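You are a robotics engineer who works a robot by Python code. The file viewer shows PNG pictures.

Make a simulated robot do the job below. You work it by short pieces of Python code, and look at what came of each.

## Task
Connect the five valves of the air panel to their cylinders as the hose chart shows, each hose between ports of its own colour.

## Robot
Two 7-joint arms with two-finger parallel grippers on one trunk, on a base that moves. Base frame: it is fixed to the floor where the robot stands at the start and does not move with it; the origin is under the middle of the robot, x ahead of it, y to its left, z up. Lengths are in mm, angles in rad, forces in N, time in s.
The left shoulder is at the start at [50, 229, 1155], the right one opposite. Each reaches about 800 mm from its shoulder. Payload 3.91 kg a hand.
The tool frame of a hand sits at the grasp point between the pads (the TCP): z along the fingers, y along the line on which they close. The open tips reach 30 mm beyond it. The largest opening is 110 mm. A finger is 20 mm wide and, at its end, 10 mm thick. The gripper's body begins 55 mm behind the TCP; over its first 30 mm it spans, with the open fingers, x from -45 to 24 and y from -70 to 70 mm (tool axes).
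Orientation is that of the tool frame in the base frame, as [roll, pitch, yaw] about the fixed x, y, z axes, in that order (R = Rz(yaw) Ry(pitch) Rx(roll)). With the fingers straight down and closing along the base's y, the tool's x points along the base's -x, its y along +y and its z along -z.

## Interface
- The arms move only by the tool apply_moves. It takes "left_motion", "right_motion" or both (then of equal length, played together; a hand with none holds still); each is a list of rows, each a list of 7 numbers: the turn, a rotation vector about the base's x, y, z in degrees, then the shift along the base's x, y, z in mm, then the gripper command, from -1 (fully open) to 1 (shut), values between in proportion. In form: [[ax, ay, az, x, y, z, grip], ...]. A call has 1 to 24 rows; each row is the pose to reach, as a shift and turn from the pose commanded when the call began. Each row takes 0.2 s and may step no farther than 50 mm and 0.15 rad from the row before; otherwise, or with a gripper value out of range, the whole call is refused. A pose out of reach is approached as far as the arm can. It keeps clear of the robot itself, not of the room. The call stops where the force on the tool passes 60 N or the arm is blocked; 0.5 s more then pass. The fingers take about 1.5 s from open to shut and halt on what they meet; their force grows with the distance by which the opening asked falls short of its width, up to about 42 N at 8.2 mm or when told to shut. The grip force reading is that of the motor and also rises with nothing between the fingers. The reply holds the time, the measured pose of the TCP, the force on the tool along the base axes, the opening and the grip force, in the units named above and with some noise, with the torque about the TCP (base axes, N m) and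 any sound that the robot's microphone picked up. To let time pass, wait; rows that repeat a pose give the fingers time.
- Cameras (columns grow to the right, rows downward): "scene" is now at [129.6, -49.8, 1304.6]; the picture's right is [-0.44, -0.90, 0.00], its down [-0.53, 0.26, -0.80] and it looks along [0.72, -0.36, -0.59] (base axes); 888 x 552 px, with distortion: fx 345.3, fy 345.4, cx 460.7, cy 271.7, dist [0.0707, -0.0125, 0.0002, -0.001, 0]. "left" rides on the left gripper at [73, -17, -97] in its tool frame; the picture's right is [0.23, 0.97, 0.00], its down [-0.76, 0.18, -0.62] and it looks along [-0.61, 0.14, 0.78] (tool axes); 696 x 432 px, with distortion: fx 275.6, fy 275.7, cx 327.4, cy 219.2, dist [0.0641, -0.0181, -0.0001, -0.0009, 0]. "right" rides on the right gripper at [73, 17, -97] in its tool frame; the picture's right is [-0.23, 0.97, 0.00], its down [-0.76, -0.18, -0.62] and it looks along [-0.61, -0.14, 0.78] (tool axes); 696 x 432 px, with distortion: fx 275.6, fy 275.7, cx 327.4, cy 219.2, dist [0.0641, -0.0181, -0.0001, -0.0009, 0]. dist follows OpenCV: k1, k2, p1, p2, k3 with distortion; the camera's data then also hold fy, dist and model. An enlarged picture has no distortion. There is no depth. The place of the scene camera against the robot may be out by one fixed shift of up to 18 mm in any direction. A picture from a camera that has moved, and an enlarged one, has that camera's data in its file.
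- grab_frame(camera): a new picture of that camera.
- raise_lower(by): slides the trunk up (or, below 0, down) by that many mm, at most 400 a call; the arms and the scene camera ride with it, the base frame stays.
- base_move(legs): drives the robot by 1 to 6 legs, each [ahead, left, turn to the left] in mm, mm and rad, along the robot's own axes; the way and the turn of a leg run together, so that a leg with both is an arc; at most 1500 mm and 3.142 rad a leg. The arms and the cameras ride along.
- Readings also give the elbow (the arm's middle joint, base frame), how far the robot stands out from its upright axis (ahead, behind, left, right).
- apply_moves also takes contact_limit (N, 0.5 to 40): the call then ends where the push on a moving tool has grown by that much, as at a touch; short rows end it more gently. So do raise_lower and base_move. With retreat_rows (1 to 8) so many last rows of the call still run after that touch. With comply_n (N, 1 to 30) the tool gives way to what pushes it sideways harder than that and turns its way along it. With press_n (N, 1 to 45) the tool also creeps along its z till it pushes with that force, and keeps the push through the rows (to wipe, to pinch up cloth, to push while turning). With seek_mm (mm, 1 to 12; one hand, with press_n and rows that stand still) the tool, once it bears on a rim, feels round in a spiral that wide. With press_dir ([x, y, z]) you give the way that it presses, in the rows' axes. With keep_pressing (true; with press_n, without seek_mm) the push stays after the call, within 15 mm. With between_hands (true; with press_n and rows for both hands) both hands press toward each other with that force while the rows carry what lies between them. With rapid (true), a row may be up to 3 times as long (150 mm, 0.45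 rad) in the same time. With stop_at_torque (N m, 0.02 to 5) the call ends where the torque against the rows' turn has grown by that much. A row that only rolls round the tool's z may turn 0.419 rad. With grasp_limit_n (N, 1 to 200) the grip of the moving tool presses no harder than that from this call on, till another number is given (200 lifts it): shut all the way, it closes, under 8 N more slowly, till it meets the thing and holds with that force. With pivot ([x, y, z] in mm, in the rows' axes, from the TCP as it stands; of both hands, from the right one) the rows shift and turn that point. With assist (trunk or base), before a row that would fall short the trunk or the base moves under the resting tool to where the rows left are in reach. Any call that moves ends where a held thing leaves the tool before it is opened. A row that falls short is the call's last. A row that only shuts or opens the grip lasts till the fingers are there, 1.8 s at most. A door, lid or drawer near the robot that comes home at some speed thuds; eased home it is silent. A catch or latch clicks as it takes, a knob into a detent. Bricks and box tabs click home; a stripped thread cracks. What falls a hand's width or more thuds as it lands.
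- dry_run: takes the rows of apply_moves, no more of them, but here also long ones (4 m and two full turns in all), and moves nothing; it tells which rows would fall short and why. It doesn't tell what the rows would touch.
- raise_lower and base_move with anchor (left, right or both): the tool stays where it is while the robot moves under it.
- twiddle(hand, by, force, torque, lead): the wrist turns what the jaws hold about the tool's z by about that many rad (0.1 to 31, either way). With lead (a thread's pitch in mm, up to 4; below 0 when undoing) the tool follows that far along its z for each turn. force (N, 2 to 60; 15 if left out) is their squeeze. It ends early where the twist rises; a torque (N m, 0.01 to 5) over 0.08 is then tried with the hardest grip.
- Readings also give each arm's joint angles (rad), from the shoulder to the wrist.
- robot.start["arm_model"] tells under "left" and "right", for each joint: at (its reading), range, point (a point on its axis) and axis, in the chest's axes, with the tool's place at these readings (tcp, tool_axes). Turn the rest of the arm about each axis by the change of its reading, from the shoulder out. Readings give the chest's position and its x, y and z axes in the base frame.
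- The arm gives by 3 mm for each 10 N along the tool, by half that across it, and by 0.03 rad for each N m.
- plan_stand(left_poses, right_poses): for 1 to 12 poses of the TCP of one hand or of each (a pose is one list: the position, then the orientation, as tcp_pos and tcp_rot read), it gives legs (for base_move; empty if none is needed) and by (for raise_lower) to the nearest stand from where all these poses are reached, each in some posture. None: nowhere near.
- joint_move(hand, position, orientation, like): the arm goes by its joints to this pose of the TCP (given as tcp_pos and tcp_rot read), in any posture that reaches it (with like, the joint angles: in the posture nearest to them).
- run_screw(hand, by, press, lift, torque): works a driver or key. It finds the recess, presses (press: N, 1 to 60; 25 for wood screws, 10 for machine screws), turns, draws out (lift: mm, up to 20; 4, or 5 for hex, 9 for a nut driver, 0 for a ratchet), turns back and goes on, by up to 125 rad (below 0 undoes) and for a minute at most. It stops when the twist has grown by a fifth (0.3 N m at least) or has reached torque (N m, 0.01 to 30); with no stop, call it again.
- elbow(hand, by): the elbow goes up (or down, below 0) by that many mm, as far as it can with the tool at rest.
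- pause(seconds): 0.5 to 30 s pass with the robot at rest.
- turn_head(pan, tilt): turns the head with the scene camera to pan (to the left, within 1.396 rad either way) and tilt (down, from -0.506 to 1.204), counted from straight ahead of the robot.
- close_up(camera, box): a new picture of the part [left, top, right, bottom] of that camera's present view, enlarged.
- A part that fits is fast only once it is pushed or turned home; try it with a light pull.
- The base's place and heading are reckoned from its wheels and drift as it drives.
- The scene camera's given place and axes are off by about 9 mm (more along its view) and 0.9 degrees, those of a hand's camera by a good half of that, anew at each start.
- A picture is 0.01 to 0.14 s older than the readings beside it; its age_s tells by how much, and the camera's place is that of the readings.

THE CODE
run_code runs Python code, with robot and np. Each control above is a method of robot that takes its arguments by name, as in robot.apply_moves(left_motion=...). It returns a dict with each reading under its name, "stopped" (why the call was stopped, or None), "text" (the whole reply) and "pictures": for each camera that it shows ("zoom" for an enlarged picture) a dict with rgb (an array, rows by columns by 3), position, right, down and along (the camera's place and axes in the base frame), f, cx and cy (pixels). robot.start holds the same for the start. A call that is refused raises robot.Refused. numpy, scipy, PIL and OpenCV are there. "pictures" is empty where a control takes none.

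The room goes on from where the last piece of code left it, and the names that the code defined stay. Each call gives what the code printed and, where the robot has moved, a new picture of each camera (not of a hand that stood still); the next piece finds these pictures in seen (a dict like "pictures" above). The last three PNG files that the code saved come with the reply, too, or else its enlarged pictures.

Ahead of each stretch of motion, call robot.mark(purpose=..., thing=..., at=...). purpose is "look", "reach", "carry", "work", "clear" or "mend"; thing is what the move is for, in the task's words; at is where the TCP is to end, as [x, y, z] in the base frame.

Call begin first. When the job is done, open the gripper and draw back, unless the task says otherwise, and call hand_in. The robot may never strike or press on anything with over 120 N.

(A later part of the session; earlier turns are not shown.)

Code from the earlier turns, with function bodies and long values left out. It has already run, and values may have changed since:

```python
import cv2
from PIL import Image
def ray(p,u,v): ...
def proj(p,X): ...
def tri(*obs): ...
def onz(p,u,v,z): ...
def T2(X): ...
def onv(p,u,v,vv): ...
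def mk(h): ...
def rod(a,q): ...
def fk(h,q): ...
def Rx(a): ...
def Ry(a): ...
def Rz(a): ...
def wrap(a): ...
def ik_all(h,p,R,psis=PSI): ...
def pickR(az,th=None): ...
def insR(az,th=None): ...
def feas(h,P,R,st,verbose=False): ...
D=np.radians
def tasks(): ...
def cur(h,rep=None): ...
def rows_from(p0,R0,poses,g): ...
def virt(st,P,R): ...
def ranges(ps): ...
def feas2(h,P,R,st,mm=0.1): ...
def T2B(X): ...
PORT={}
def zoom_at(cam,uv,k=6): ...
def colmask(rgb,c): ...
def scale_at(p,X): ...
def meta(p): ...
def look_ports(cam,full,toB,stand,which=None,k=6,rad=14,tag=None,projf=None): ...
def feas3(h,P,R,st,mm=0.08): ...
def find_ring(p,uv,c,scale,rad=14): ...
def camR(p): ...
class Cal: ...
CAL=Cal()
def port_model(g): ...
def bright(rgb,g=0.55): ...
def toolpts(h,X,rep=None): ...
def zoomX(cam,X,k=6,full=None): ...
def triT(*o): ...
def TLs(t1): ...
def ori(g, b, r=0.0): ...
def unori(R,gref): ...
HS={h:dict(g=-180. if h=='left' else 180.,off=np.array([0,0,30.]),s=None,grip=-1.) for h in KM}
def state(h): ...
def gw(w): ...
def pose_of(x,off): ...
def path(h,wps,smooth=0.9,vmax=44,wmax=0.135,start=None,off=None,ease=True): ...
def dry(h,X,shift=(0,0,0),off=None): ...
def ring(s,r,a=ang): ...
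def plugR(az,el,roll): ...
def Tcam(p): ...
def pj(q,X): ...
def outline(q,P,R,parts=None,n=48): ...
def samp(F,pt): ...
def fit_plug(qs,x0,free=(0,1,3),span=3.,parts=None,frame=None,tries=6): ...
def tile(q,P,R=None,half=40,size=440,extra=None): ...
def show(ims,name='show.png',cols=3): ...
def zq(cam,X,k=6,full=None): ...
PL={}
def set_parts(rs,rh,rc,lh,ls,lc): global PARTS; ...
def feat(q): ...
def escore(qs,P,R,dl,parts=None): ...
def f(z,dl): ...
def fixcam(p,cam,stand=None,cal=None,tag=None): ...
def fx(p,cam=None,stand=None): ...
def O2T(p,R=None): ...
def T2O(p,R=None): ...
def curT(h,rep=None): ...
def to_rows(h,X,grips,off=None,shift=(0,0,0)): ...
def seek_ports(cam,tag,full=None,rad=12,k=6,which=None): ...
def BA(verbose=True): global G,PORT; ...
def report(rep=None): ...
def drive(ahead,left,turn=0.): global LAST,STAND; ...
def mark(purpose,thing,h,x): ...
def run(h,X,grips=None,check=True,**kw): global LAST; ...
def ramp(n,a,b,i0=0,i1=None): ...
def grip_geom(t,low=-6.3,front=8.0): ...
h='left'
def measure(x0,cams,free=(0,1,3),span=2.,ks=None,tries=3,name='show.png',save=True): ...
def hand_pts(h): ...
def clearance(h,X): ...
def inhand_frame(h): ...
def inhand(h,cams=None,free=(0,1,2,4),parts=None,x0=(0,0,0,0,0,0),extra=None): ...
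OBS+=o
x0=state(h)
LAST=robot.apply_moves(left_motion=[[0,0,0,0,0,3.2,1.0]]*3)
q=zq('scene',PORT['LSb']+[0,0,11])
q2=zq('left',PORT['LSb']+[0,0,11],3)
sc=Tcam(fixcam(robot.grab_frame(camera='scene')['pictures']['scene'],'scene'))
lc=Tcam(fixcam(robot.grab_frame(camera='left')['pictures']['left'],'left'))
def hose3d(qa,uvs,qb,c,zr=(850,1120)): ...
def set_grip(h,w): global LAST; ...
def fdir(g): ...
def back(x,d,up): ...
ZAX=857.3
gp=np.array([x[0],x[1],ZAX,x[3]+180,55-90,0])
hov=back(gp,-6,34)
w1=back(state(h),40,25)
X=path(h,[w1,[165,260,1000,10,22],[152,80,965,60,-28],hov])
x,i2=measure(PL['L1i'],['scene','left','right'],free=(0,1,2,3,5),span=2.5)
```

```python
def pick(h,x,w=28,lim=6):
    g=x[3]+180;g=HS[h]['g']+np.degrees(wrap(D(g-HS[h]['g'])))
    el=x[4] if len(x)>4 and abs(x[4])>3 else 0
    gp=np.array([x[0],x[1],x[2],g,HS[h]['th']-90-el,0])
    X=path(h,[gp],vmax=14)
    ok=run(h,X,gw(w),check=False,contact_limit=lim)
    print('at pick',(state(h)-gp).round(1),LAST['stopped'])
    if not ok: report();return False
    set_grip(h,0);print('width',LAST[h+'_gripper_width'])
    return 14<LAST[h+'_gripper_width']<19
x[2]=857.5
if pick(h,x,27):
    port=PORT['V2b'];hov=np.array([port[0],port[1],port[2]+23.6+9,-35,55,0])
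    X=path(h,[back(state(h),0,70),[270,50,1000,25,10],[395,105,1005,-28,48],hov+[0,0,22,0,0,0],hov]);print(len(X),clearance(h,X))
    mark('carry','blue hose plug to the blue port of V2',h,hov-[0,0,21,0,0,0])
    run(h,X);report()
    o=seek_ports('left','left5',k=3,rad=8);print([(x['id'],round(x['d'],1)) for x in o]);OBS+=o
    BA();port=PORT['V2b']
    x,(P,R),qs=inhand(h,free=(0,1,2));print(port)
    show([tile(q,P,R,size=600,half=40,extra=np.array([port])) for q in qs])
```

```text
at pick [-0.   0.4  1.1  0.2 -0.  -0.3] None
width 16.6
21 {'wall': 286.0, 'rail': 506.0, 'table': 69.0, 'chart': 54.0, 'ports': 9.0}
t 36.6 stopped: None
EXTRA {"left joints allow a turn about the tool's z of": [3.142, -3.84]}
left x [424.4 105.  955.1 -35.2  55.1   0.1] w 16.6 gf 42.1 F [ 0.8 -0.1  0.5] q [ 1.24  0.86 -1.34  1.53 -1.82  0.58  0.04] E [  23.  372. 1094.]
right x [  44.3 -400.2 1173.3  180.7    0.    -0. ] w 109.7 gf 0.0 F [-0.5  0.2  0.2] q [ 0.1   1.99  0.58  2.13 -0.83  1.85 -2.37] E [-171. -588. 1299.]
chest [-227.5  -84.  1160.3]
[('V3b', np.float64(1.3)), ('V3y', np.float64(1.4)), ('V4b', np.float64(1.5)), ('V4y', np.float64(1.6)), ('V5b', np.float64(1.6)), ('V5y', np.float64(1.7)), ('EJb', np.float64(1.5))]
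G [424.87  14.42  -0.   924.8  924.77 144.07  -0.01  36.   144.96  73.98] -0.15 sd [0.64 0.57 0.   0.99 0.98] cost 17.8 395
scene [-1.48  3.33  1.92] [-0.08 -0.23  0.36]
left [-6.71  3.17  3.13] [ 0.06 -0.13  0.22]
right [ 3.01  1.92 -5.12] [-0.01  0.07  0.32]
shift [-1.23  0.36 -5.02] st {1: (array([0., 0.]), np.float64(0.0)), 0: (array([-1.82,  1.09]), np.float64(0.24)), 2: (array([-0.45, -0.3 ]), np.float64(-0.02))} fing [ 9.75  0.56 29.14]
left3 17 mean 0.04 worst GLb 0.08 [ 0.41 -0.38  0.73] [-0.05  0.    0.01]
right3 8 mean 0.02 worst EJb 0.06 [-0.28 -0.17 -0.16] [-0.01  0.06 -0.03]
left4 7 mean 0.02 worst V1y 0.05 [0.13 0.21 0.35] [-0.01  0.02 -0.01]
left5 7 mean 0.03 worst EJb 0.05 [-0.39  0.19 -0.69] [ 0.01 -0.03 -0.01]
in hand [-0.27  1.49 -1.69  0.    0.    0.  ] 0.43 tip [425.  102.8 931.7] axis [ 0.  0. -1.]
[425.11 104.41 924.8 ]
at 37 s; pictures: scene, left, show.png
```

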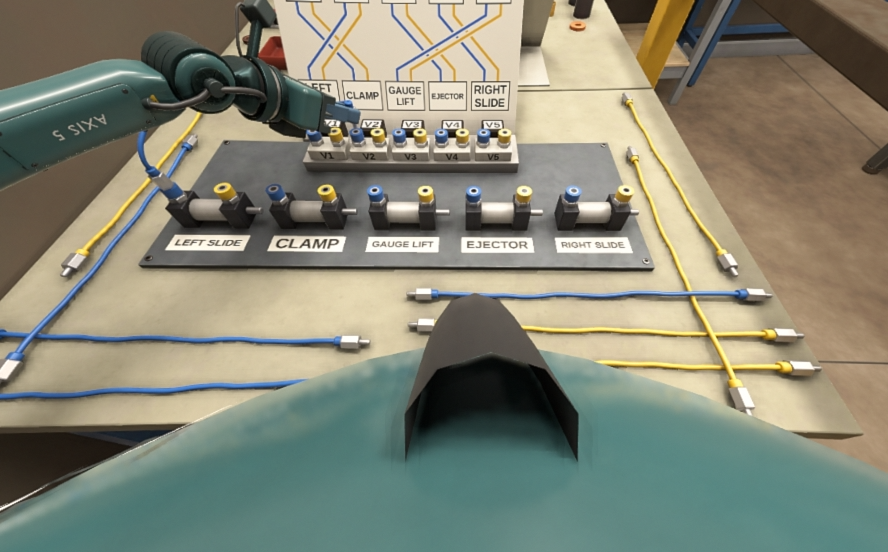

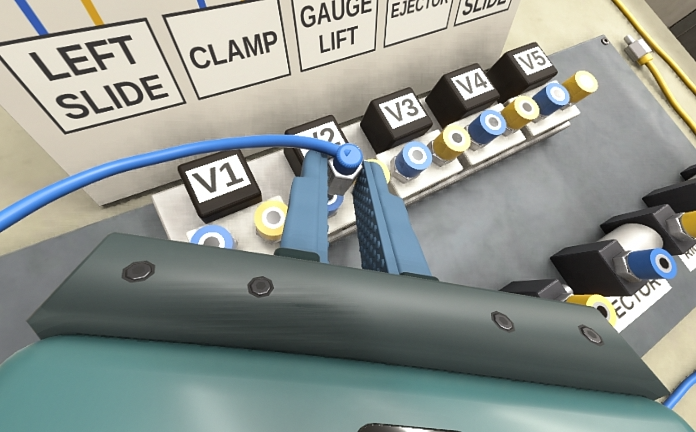

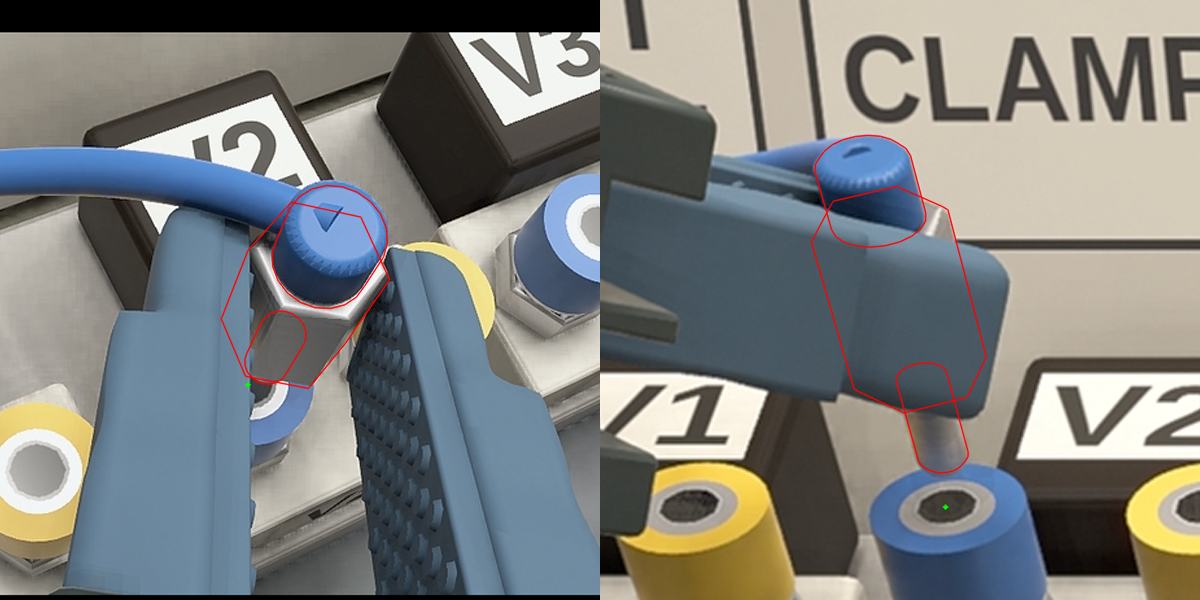

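```python
x=state(h);a=x.copy();a[:3]+=[0.2,1.1,-4.5];b=a.copy();b[2]=port[2]+11-13
X=np.array([a]+[a+(b-a)*(i+1)/8 for i in range(8)])
mark('work','blue hose plug into the blue port of V2',h,b+[0,0,13,0,0,0])
run(h,X,check=False,contact_limit=20);report()
def seat_view(h,pn,cams=None):
    c=PORT[pn]+[0,0,11.2];ims=[]
    for cam in cams or ('scene',h):
        ims.append(tile(zq(cam,c,3 if cam==h else 6),c,plugR(0,-90,0),size=450))
    return ims
show(seat_view(h,'V2b'))
```

```text
t 39.0 stopped: None
EXTRA {"left joints allow a turn about the tool's z of": [3.142, -3.142], 'heard': 'snap'}
left x [424.4 103.8 935.1 -35.1  56.5   0.3] w 16.6 gf 41.7 F [-2.8  2.  13.9] q [ 1.19  0.85 -1.34  1.5  -1.83  0.51  0.02] E [  23.  369. 1082.]
right x [  41.1 -400.  1174.1  180.7   -0.1   -0. ] w 109.7 gf 0.2 F [ 0.9  0.2 -0.4] q [ 0.1   1.99  0.58  2.13 -0.83  1.85 -2.37] E [-171. -588. 1299.]
chest [-230.2  -85.  1160.5]
at 39 s; pictures: scene, left, show.png
```

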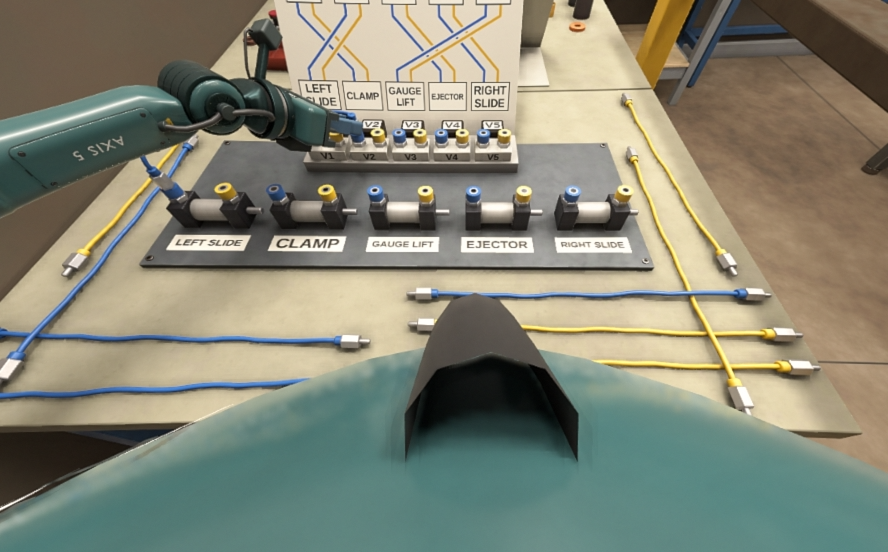

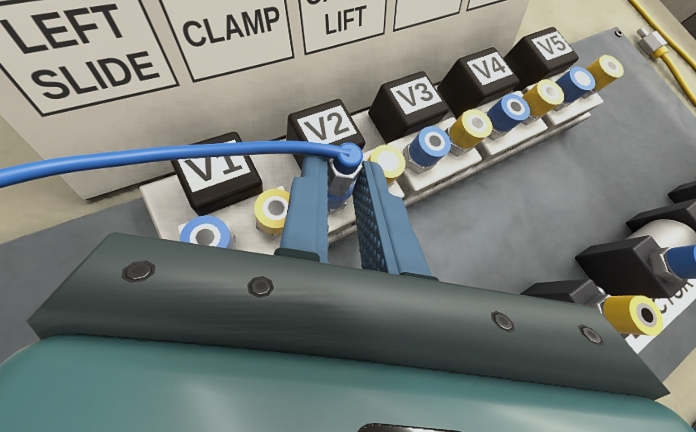

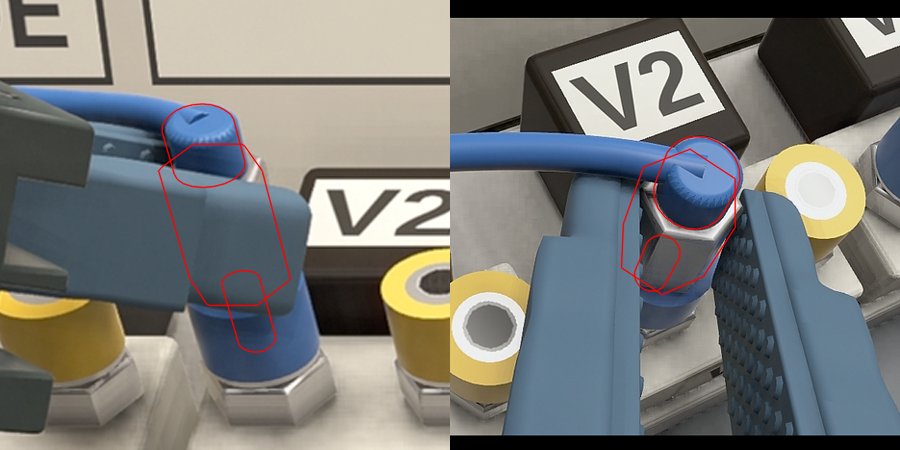

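```python
def tug(h,up):
    global LAST
    z0=state(h)[2]
    LAST=robot.apply_moves(**{h+'_motion':[[0,0,0,0,0,up*0.6,1.0]]+[[0,0,0,0,0,up,1.0]]*3})
    F=LAST[h+'_mean force'];dz=state(h)[2]-z0;print('tug force',F,LAST[h+'_wrist_force'],'rise',round(dz,1),LAST.get('heard'))
    return LAST[h+'_wrist_force'][2]<-2 and dz<2.5
ok=tug(h,18.5)
if ok:
    mark('clear','blue hose plug in V2',h,back(state(h),35,30))
    set_grip(h,28)
    w1=back(state(h),35,30)
    HS[h]['off'],HS[h]['s']=grip_geom(60);HS[h]['th']=60
    x=PL['SBn'];gp=np.array([41.5,447.5,859,0,-30,0]);hov=back(gp,-6,36)
    X=path(h,[w1,[280,150,1030,-25,35],[110,380,1000,-5,-12],hov]);print(len(X),clearance(h,X))
    print(dry(h,list(X[::2])+[gp,back(gp,0,70)]))
    mark('reach','blue hose at the left side, near plug',h,gp)
    run(h,X,gw(32));report()
    x,i2=measure([41.5,447.5,859,180.5],['left'],free=(0,1,2,3,4),span=2.5,save=False)
    sc=Tcam(fixcam(robot.grab_frame(camera='scene')['pictures']['scene'],'scene'))
    Image.fromarray(zq('scene',[380,240,950],2.6)['rgb']).save('z.png');show(i2)
```

```text
tug force [0.23, -0.8, -10.22] [-0.8, -1.2, -11.9] rise 1.5 None
16 {'wall': 28.0, 'rail': 628.0, 'table': 97.0, 'chart': 66.0, 'ports': 16.0}
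every row is in reach
t 45.3 stopped: None
EXTRA {"left joints allow a turn about the tool's z of": [2.967, -2.793]}
left x [ 46.4 447.5 899.2  -0.1 -28.9  -0.2] w 31.7 gf 0.1 F [ 0.9 -0.6  0. ] q [ 1.22  1.49 -1.41  1.59 -1.56  1.89  0.09] E [-139.  453. 1150.]
right x [  43.9 -399.1 1173.4  180.7    0.    -0. ] w 109.7 gf 0.0 F [-0.3 -0.3  0.5] q [ 0.1   1.99  0.58  2.13 -0.83  1.85 -2.37] E [-171. -588. 1299.]
chest [-227.8  -83.3 1160.8]
plug [ 39.98 447.76 859.94 178.08   0.97   0.  ] 0.594
at 45 s; pictures: scene, left, z.png, show.png
```

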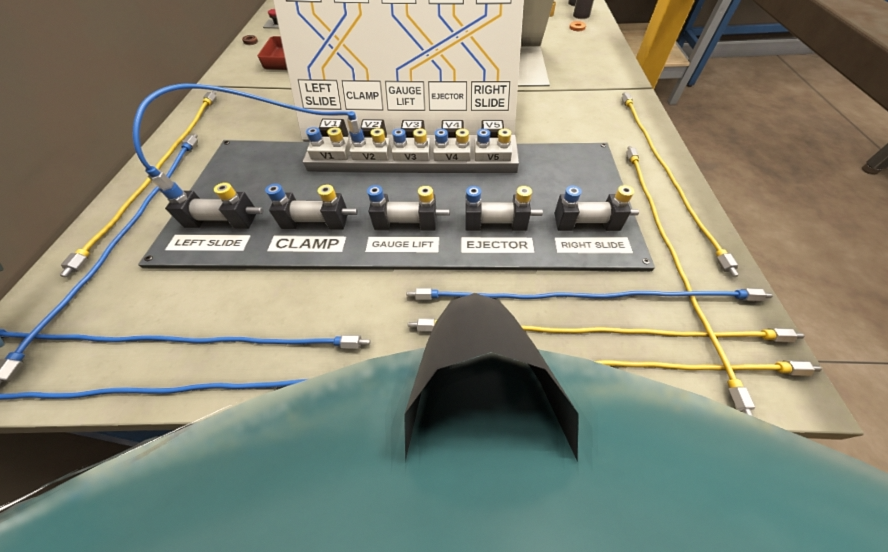

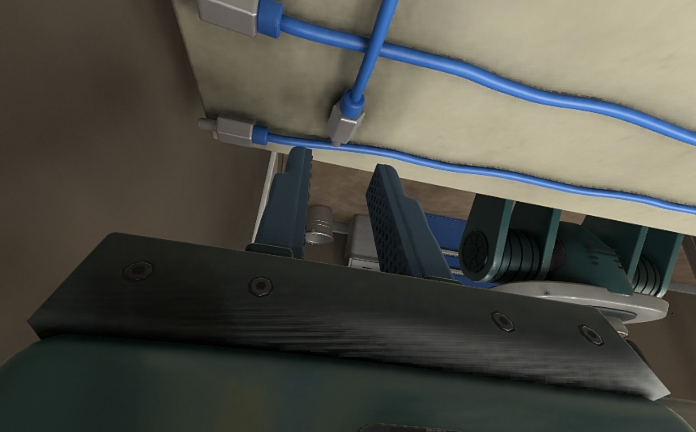

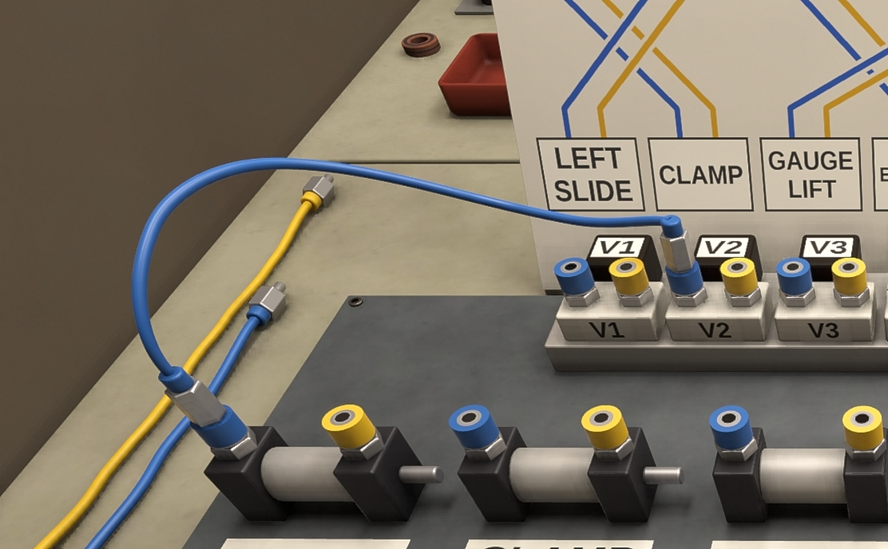

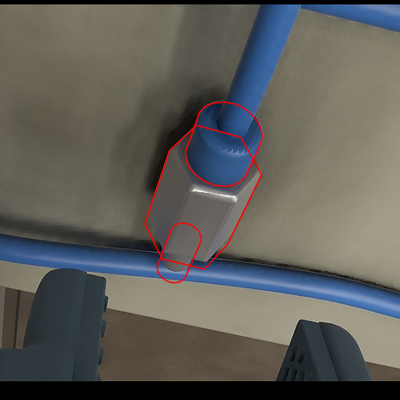

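```python
for fa in (0,20,-10):
  for fu in (400,340):
    seq=[[39,447.7,858.3,0,-30],[20,445,920,0,-20],[-20,435,950,-5,0],[40,330,985,-20,25],[240,215,1000,-32,55],[281,197,936,-35,60],[245,222,965,-35,60],[200,330,1060,-90,15],[fu-20,435,960,fa-170,-25],[fu,438,858,fa-180,-35],[fu,435,1000,fa-170,-25],[380,330,1120,-90,10],[410,190,1040,-35,50],[425,177,936,-30,55]]
    print(fa,fu,dry(h,seq))
```

```text
0 400 left hand would fall short: row 10, 11, 12, 13 (row 10: joint 7 at its end (1 is at the shoulder); short by 55.0 mm and 0.157 rad; another posture of the arm reaches the last pose; with assist the robot looks for a place from which the rows are in reach)
0 340 left hand would fall short: row 10, 12, 13 (row 10: joint 7 at its end (1 is at the shoulder); short by 4.0 mm and 0.017 rad; another posture of the arm reaches the last pose; with assist the robot looks for a place from which the rows are in reach)
20 400 left hand would fall short: row 12, 13 (row 12: joint 4 at its end (1 is at the shoulder); short by 38.0 mm and 0.314 rad; another posture of the arm reaches the last pose; with assist the robot looks for a place from which the rows are in reach)
20 340 left hand would fall short: row 12, 13 (row 12: the arm is stretched; short by 23.0 mm and 0.175 rad; another posture of the arm reaches the last pose; with assist the robot looks for a place from which the rows are in reach)
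-10 400 left hand would fall short: row 9, 10, 11, 12, 13 (row 9: joint 7 at its end (1 is at the shoulder); short by 13.0 mm and 0.105 rad; another posture of the arm reaches the last pose; with assist the robot looks for a place from which the rows are in reach)
-10 340 left hand would fall short: row 9, 10, 11, 12, 13 (row 9: joint 7 at its end (1 is at the shoulder); short by 4.0 mm and 0.035 rad; another posture of the arm reaches the last pose; with assist the robot looks for a place from which the rows are in reach)
at 45 s; pictures: scene
```

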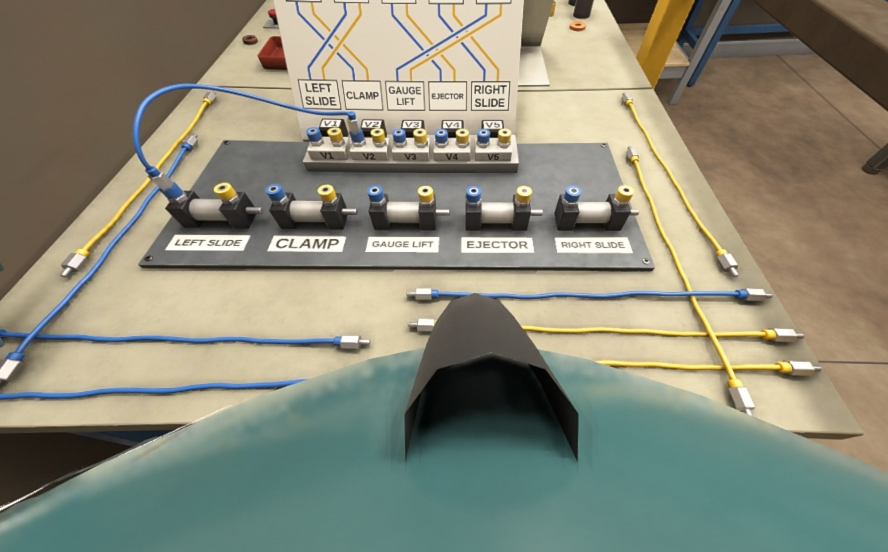

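```python
def hover_check(h,pn,tag=None,cams=None):
    global OBS
    if tag:
        o=seek_ports(h,tag,k=3,rad=6);print([(x['id'],round(x['d'],1)) for x in o])
        if len(o)>=2: OBS+=o;BA(False);print('tag',CAL.tag[tag][:3])
    x,(P,R),qs=inhand(h,cams,free=(0,1,2));port=PORT[pn];tip=P+R[:,0]*23.6
    print('port',port,'port-tip',port-tip,'port-nominal',port-state(h)[:3]+[0,0,23.6])
    return tip,[tile(q,P,R,size=500,half=40,extra=np.array([port])) for q in qs]
if pick(h,[38.8,447.7,858.0,179.5],30):
    port=PORT['CLb'];hov=np.array([port[0],port[1],port[2]+23.6+9,-35,60,0])
    X=path(h,[[15,445,920,0,-20],[-35,425,950,-8,2],[10,280,985,-22,25],[235,205,1000,-32,55],hov+[0,0,20,0,0,0],hov]);print(len(X),clearance(h,X))
    mark('carry','blue hose plug to the CLAMP blue port',h,hov-[0,0,21,0,0,0])
    run(h,X);report()
    tip,ims=hover_check(h,'CLb','left6');show(ims)
```

```text
at pick [ 0.3 -0.4  1.6 -0.2 -0.1  0. ] None
width 16.6
16 {'wall': 30.0, 'rail': 717.0, 'table': 85.0, 'chart': 198.0, 'ports': 25.0}
DRY left hand would fall short: row 8, 9, 10 (row 8: joint 4 at its end (1 is at the shoulder); short by 8.0 mm and 0.017 rad; another posture of the arm reaches the last pose; with assist the robot looks for a place from which the rows are in reach)
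t 48.0 stopped: None
EXTRA {'left_mean force': [-0.4, -0.04, 0.14], 'right_mean force': [0.13, -0.15, 0.02], "left joints allow a turn about the tool's z of": [2.967, -2.793]}
left x [ 39.2 447.2 859.6  -0.6 -30.    0.3] w 16.6 gf 42.4 F [-0.2  0.3  0.1] q [ 1.15  1.47 -1.46  1.57 -1.58  1.78  0.08] E [-137.  454. 1139.]
right x [  43.8 -399.2 1173.4  180.7    0.    -0. ] w 109.7 gf 0.1 F [ 0.4  0.8 -0.7] q [ 0.1   1.99  0.58  2.13 -0.83  1.85 -2.37] E [-171. -588. 1299.]
chest [-227.9  -83.4 1160.8]
[]
in hand [-1.37 -0.47 -1.17  0.    0.    0.  ] 0.382 tip [ 17.  447.9 858.5] axis [-1.    0.01  0.  ]
port [281.28 196.74 924.77] port-tip [ 264.26 -251.16   66.31] port-nominal [ 242.04 -250.44   88.75]
at 48 s; pictures: scene, left, show.png
```

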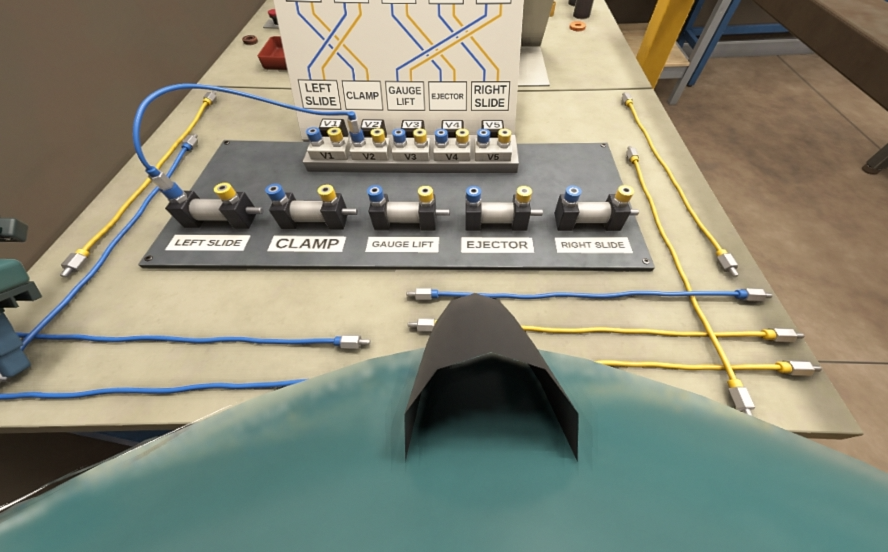

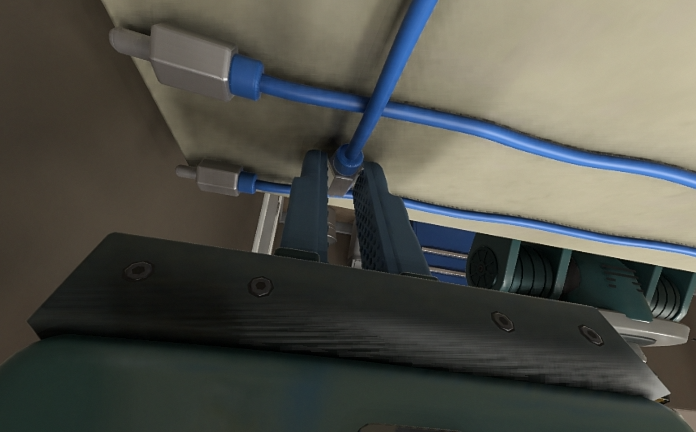

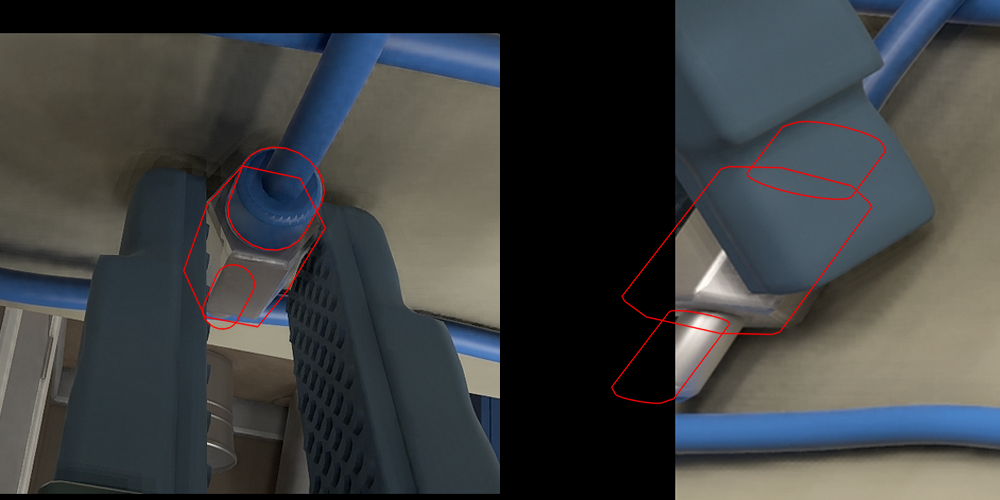

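```python
X=path(h,[[15,445,920,0,-22],[-30,425,950,-8,-8],[25,285,975,-18,3],[235,205,1000,-32,52],hov+[0,0,20,0,0,0],hov]);print(len(X),clearance(h,X))
if run(h,X):
    report()
    tip,ims=hover_check(h,'CLb','left6');show(ims)
```

```text
16 {'wall': 30.0, 'rail': 717.0, 'table': 83.0, 'chart': 198.0, 'ports': 25.0}
t 51.8 stopped: None
EXTRA {"left joints allow a turn about the tool's z of": [2.793, -2.967]}
left x [280.9 197.3 957.1 -35.2  59.9  -0.1] w 16.6 gf 42.2 F [ 0.8  0.2 -0.7] q [ 1.18  1.44 -1.47  2.02 -1.67  0.29 -0.08] E [-127.  452. 1139.]
right x [  43.8 -399.2 1173.3  180.7    0.    -0. ] w 109.7 gf 0.1 F [-0.2 -0.6 -0.8] q [ 0.1   1.99  0.57  2.13 -0.83  1.85 -2.37] E [-171. -590. 1299.]
chest [-228.3  -83.3 1161.8]
[('V1b', np.float64(1.3)), ('V1y', np.float64(1.3)), ('CLy', np.float64(1.1)), ('GLb', np.float64(1.1)), ('GLy', np.float64(1.1)), ('EJb', np.float64(1.1)), ('EJy', np.float64(1.1)), ('RSb', np.float64(1.1))]
G [424.57  14.41  -0.   925.07 925.08 144.05  -0.01  35.99 144.95  73.97] -0.14 sd [0.63 0.56 0.   0.93 0.92] cost 19.9 417
tag [ 0.55  0.35 -0.06]
in hand [-1.07  0.8   0.35  0.    0.    0.  ] 0.462 tip [280.2 196.9 934.6] axis [-0. -0. -1.]
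port [280.98 196.7  925.08] port-tip [ 0.83 -0.2  -9.5 ] port-nominal [ 0.04 -0.67 -8.43]
at 52 s; pictures: scene, left, show.png
```

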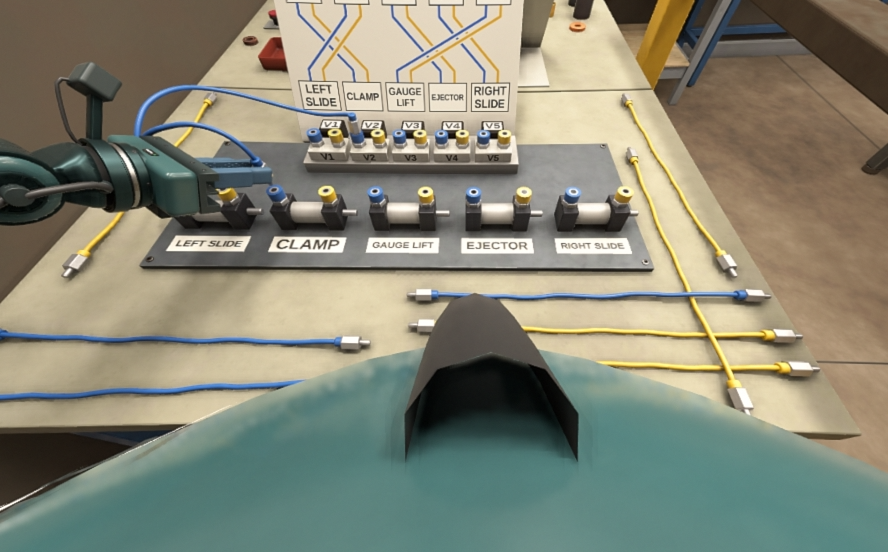

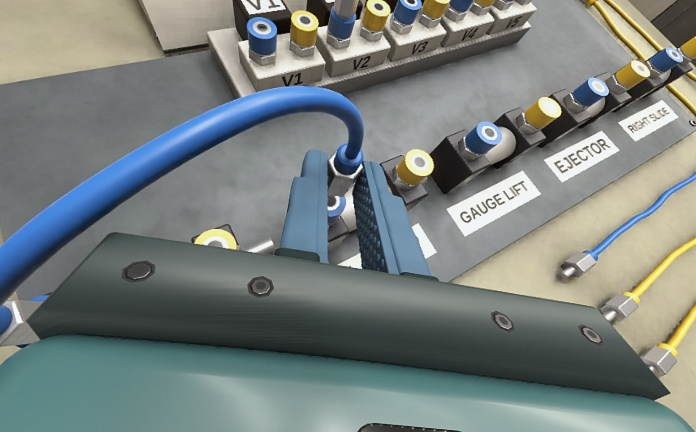

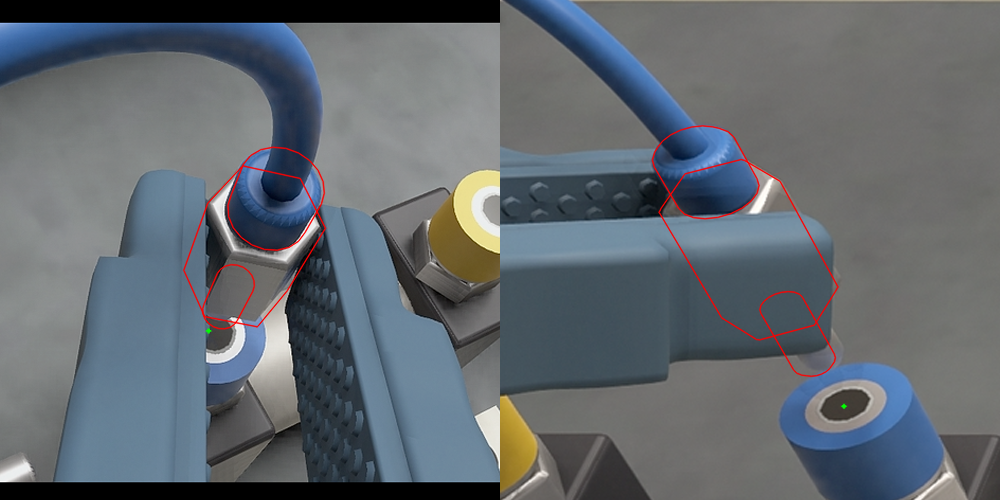

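```python
x,(P,R),qs=inhand(h,free=(0,1,2,4),x0=(-1,0.5,-1,0,-5,0))
x2,(P2,R2),_=inhand(h,free=(0,1,2,3,4,5),x0=x)
show([tile(q,P2,R2,size=600,half=28,extra=np.array([PORT['CLb']])) for q in qs]+[tile(q,P2,None,size=600,half=28) for q in qs],cols=2)
```

```text
in hand [-1.02  0.51 -0.31  0.   -1.99  0.  ] 0.484 tip [281.5 196.3 934.5] axis [ 0.03 -0.02 -1.  ]
in hand [-1.14  0.9  -0.16  1.44 -1.99  2.5 ] 0.505 tip [280.8 195.6 934.7] axis [ 0.01 -0.04 -1.  ]
at 52 s; pictures: show.png
```

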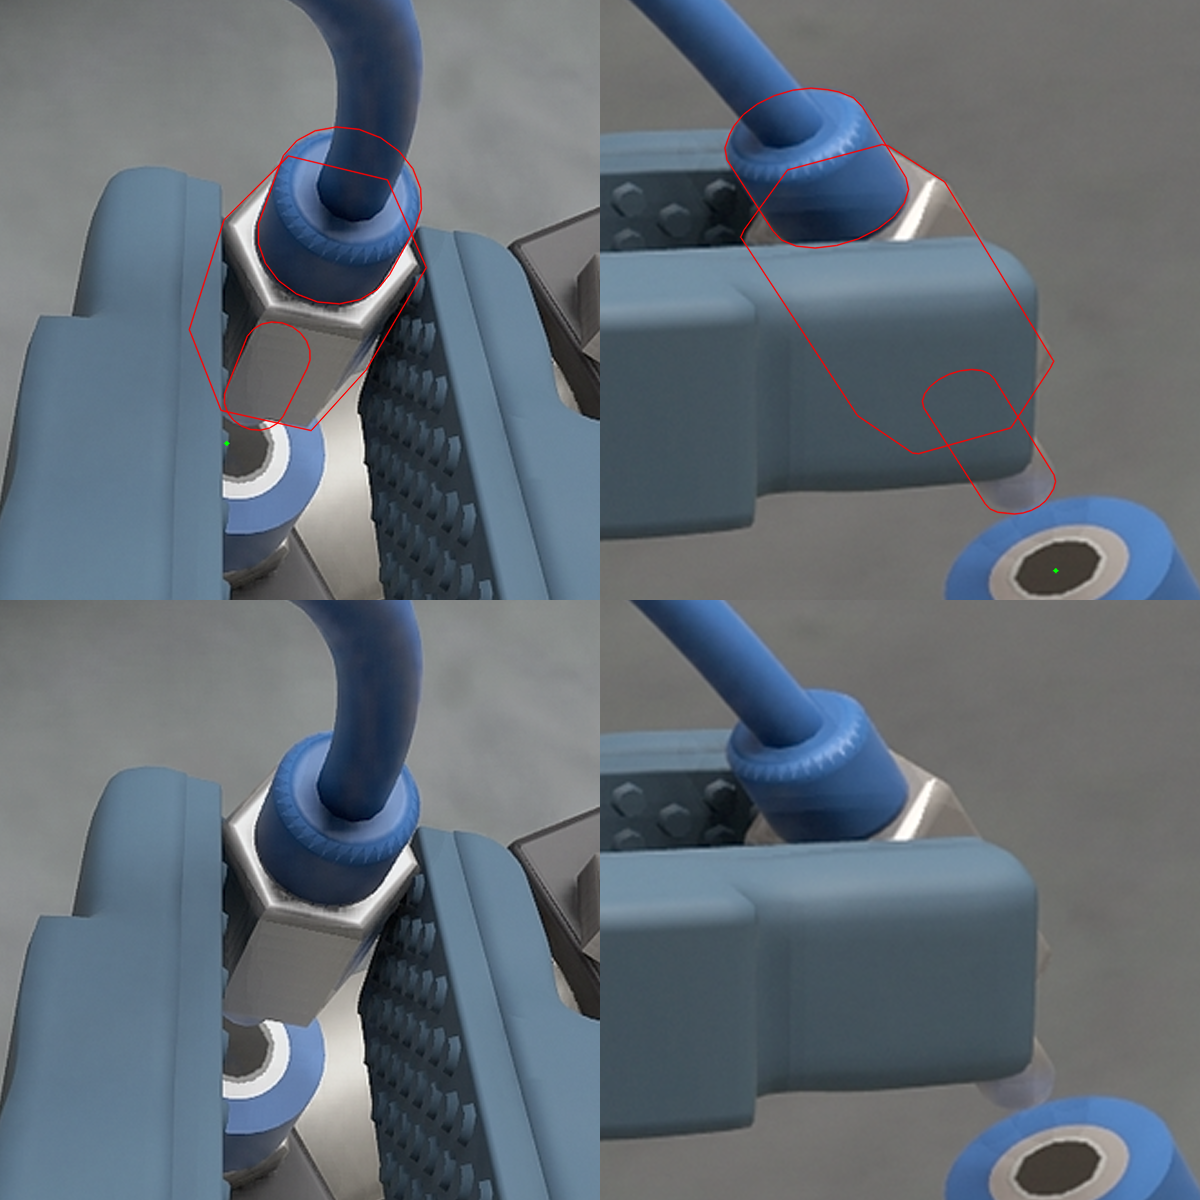

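```python
def insert(h,pn,dxy,tipz,what,over=13,lim=22):
    port=PORT[pn];x=state(h);gap=tipz-port[2]
    a=x.copy();a[:2]+=dxy;a[2]-=max(gap-2.5,0);b=a.copy();b[2]=x[2]-gap-12.6-over
    X=np.array([a]+[a+(b-a)*(i+1)/8 for i in range(8)])
    mark('work',what,h,b+[0,0,over,0,0,0])
    run(h,X,check=False,contact_limit=lim)
    s=state(h);depth=x[2]-s[2]-gap;F=LAST[h+'_wrist_force']
    print('depth',round(depth,1),'moved',(s-x).round(1),'F',F,'heard',LAST.get('heard'),'stopped',LAST['stopped'])
    if 'snap' not in str(LAST.get('heard')) or LAST['stopped']: return False
    return tug(h,F[2]*0.75+5.0)
ok=insert(h,'CLb',[0,0.3],934.6,'blue hose plug into the CLAMP blue port');print(ok)
show(seat_view(h,'CLb'))
```

```text
depth 13.1 moved [  1.8  -0.7 -22.6   0.2   1.7   0.3] F [-2.6, 2.6, 18.9] heard snap stopped None
tug force [0.85, -2.88, -9.37] [0.5, -3.7, -9.0] rise 0.2 None
True
at 55 s; pictures: scene, left, show.png
```

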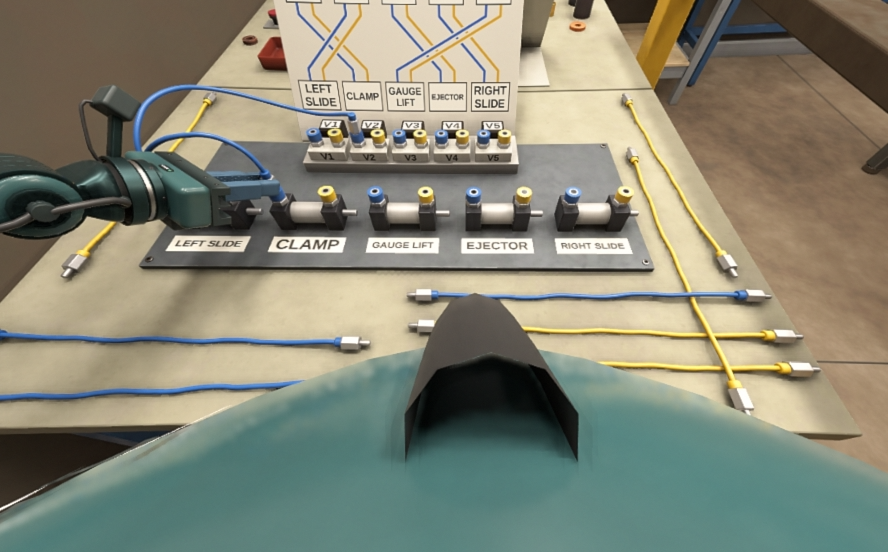

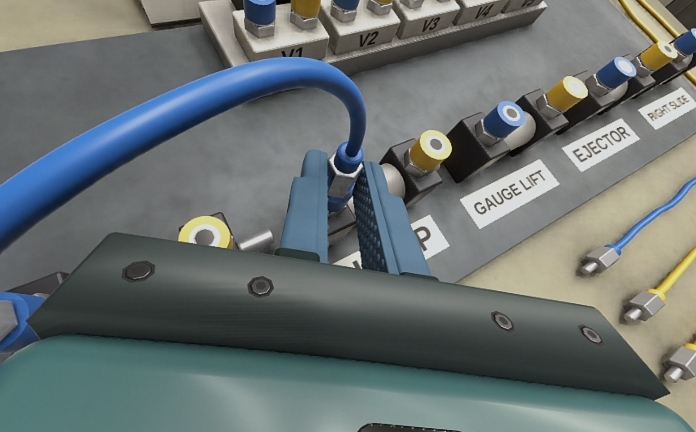

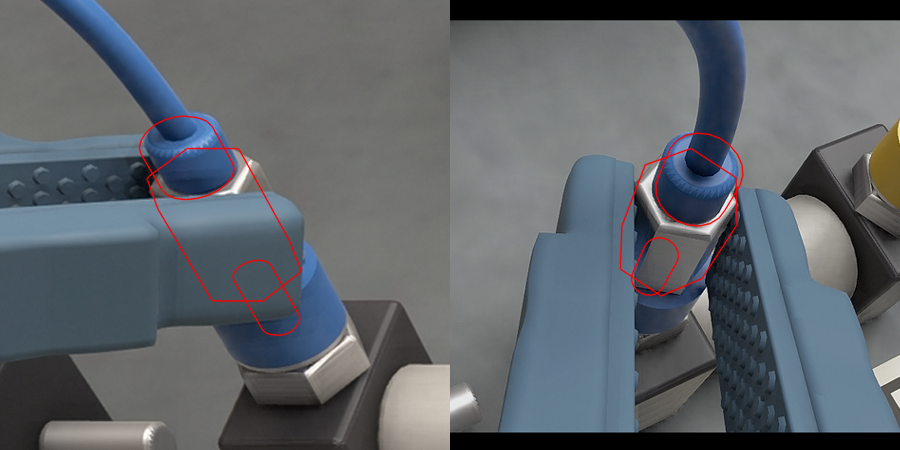

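```python
def release(h,what,w=30):
    mark('clear',what,h,back(state(h),35,25));set_grip(h,w)
    return back(state(h),38,28)
w1=release(h,'blue hose plug in the CLAMP port',32)
HS[h]['off'],HS[h]['s']=grip_geom(55);HS[h]['th']=55
X=path(h,[w1,[190,290,1050,-80,20],[230,380,1060,-130,-10]]);print(len(X),clearance(h,X))
mark('reach','far plug of the blue hose for V1',h,[350,430,858,-160,-35])
run(h,X);report()
Image.fromarray(zq('scene',[330,360,900],3)['rgb']).save('z.png')
```

```text
18 {'wall': 99.0, 'rail': 727.0, 'table': 103.0, 'chart': 196.0, 'ports': 14.0}
t 60.6 stopped: None
EXTRA {"left joints allow a turn about the tool's z of": [1.047, -4.887]}
left x [ 229.8  382.1 1064.9 -130.6   -9.2    0.3] w 31.6 gf 0.0 F [0.1 0.1 0.1] q [ 1.56  1.23 -1.19  1.59 -1.72  1.88 -1.98] E [ -63.  431. 1174.]
right x [  43.9 -399.7 1172.5  180.7   -0.    -0. ] w 109.7 gf 0.0 F [ 0.5  0.3 -0.7] q [ 0.1   1.98  0.57  2.15 -0.84  1.84 -2.36] E [-166. -593. 1301.]
chest [-228.2  -83.  1166.2]
at 61 s; pictures: scene, left, z.png
```

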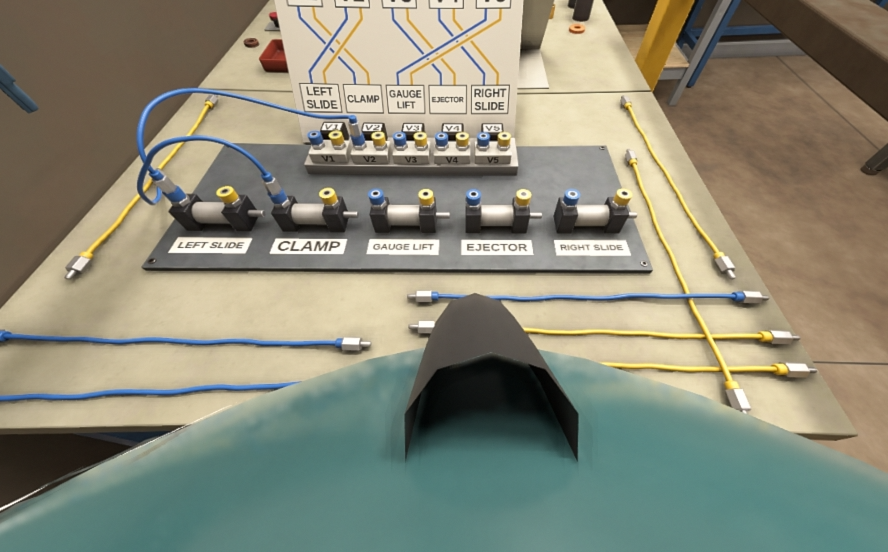

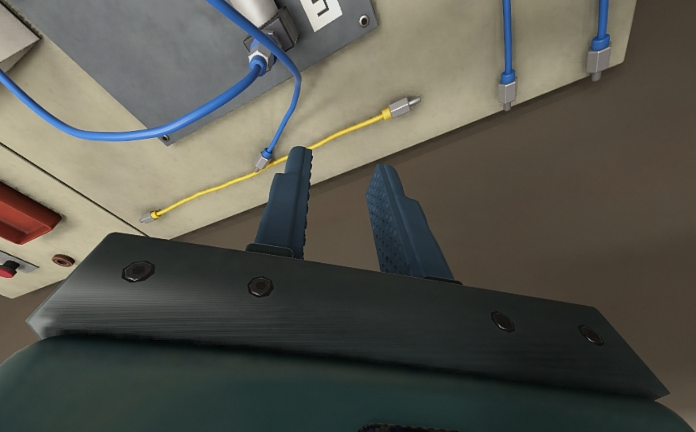

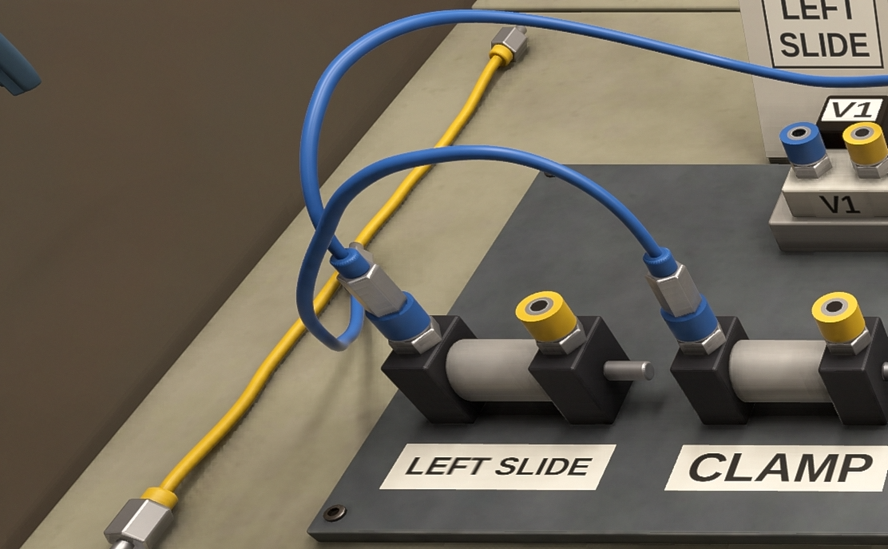

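```python
lc=Tcam(fixcam(robot.grab_frame(camera='left')['pictures']['left'],'left'))
def onT(q,u,v,z):
    o,d=ray(q,u,v);return o+d*(z-o[2])/d[2]
a=onT(lc,268,153,858);b=onT(lc,258,169,858);print(a,b)
az=np.degrees(np.arctan2(*(b-a)[[1,0]]));c=a+fdir(az)*15
x,ims=measure([c[0],c[1],858,az],['left'],free=(0,1,3,5),span=4,save=False,tries=5)
q=zq('left',x[:3],3.5);Image.fromarray(bright(q['rgb'],0.7)).save('z.png');ZQ=q
q2=zq('scene',x[:3]);show(ims+[tile(q2,x[:3],plugR(*x[3:]),size=400)])
```

```text
[375.41 451.52 858.  ] [405.12 467.13 858.  ]
plug [389.81 457.76 858.    27.15   0.     2.44] 0.625
at 61 s; pictures: z.png, show.png
```

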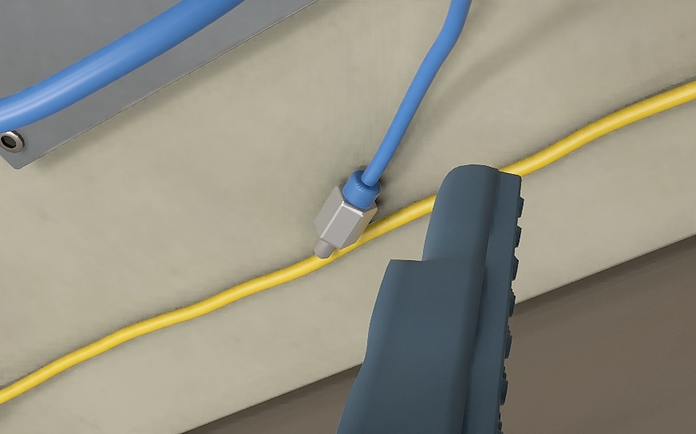

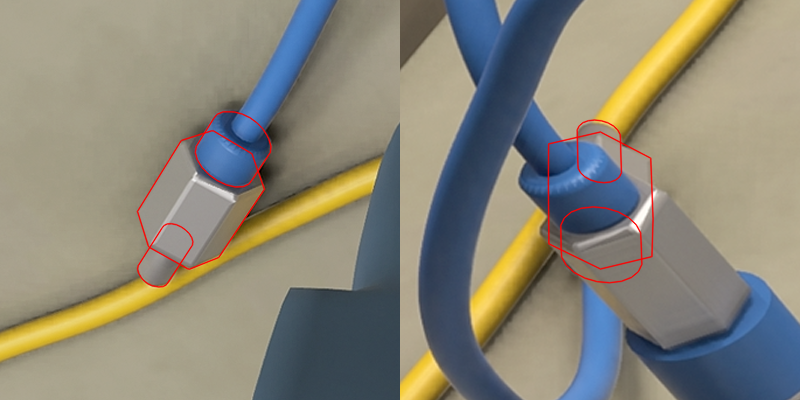

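```python
PL['SBf']=x.copy();Rp=plugR(x[3],0,0)
for u,v in [(300,266),(345,249),(380,229),(410,213),(430,205)]:
    P=onT(ZQ,u,v,852.5);print(P,'plug frame',Rp.T@(P-x[:3]))
sc=Tcam(fixcam(robot.grab_frame(camera='scene')['pictures']['scene'],'scene'))
print('own hose');hose3d(lc,[(280,135),(291,110),(298,85),(294,70),(270,45),(245,25),(220,5)],sc,'b')
print('first hose');hose3d(lc,[(235,88),(200,112),(160,131),(110,136),(70,130),(35,108),(8,80)],sc,'b')
```

```text
[426.72 472.86 852.5 ] plug frame [39.74 -3.41 -5.5 ]
[403.82 474.17 852.5 ] plug frame [19.96  8.21 -5.5 ]
[384.54 472.37 852.5 ] plug frame [ 1.99 15.41 -5.5 ]
[368.94 471.35 852.5 ] plug frame [-12.36  21.61  -5.5 ]
[359.53 471.74 852.5 ] plug frame [-20.56  26.26  -5.5 ]
own hose
(280, 135) []
(291, 110) []
(298, 85) []
(294, 70) []
(270, 45) []
(245, 25) []
(220, 5) [([255.0, 302.0, 1015.0], 0.7)]
first hose
(235, 88) [([289.0, 339.0, 988.0], 0.7)]
(200, 112) []
(160, 131) []
(110, 136) []
(70, 130) []
(35, 108) []
(8, 80) []
at 61 s; pictures: none, as the robot has not moved
```

```python
zs=zq('scene',[330,360,900],3)
def curve3d(qa,pa,qb,pb):
    pb=np.array(pb,float);t=np.linspace(0,len(pb)-1,400);from scipy.interpolate import CubicSpline
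    C=CubicSpline(np.arange(len(pb)),pb)(t);rb=[ray(qb,*c) for c in C];out=[]
    for u,v in pa:
        o,d=ray(qa,u,v);sd=np.array([np.cross(d,db)@(ob-o) for ob,db in rb])
        idx=np.nonzero(sd[:-1]*sd[1:]<0)[0]
        print((u,v),[tri((qa,u,v),(qb,*C[i]))[0].round().tolist() for i in idx])
curve3d(lc,[(274,143),(280,135),(286,120),(293,105),(298,85),(294,70),(270,45),(245,25),(220,5)],zs,[(358,285),(355,310),(352,335),(340,347),(318,335),(303,295),(312,245),(335,200),(390,163),(470,152),(560,175),(640,235)])
print('first')
curve3d(lc,[(235,88),(200,112),(160,131),(110,136),(70,130),(35,108),(8,80)],zs,[(340,250),(315,205),(307,150),(325,90),(380,35),(460,16),(560,24),(680,55),(790,78),(888,80)])
Image.fromarray(zs['rgb']).save('z.png')
```

```text
(274, 143) [[358.0, 442.0, 859.0], [332.0, 420.0, 909.0]]
(280, 135) [[344.0, 436.0, 859.0], [320.0, 414.0, 910.0]]
(286, 120) [[322.0, 419.0, 869.0], [301.0, 401.0, 917.0]]
(293, 105) [[300.0, 403.0, 881.0], [286.0, 391.0, 917.0]]
(298, 85) [[277.0, 382.0, 902.0], [270.0, 376.0, 922.0]]
(294, 70) [[270.0, 367.0, 910.0], [261.0, 359.0, 943.0]]
(270, 45) [[267.0, 336.0, 945.0], [257.0, 332.0, 975.0]]
(245, 25) [[258.0, 315.0, 992.0]]
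(220, 5) [[260.0, 302.0, 1002.0]]
first
(235, 88) [[290.0, 340.0, 987.0]]
(200, 112) [[312.0, 338.0, 1005.0]]
(160, 131) [[341.0, 334.0, 1013.0]]
(110, 136) [[372.0, 322.0, 1015.0]]
(70, 130) [[408.0, 308.0, 1001.0]]
(35, 108) [[433.0, 288.0, 984.0]]
(8, 80) [[430.0, 268.0, 982.0]]
at 61 s; pictures: z.png
```

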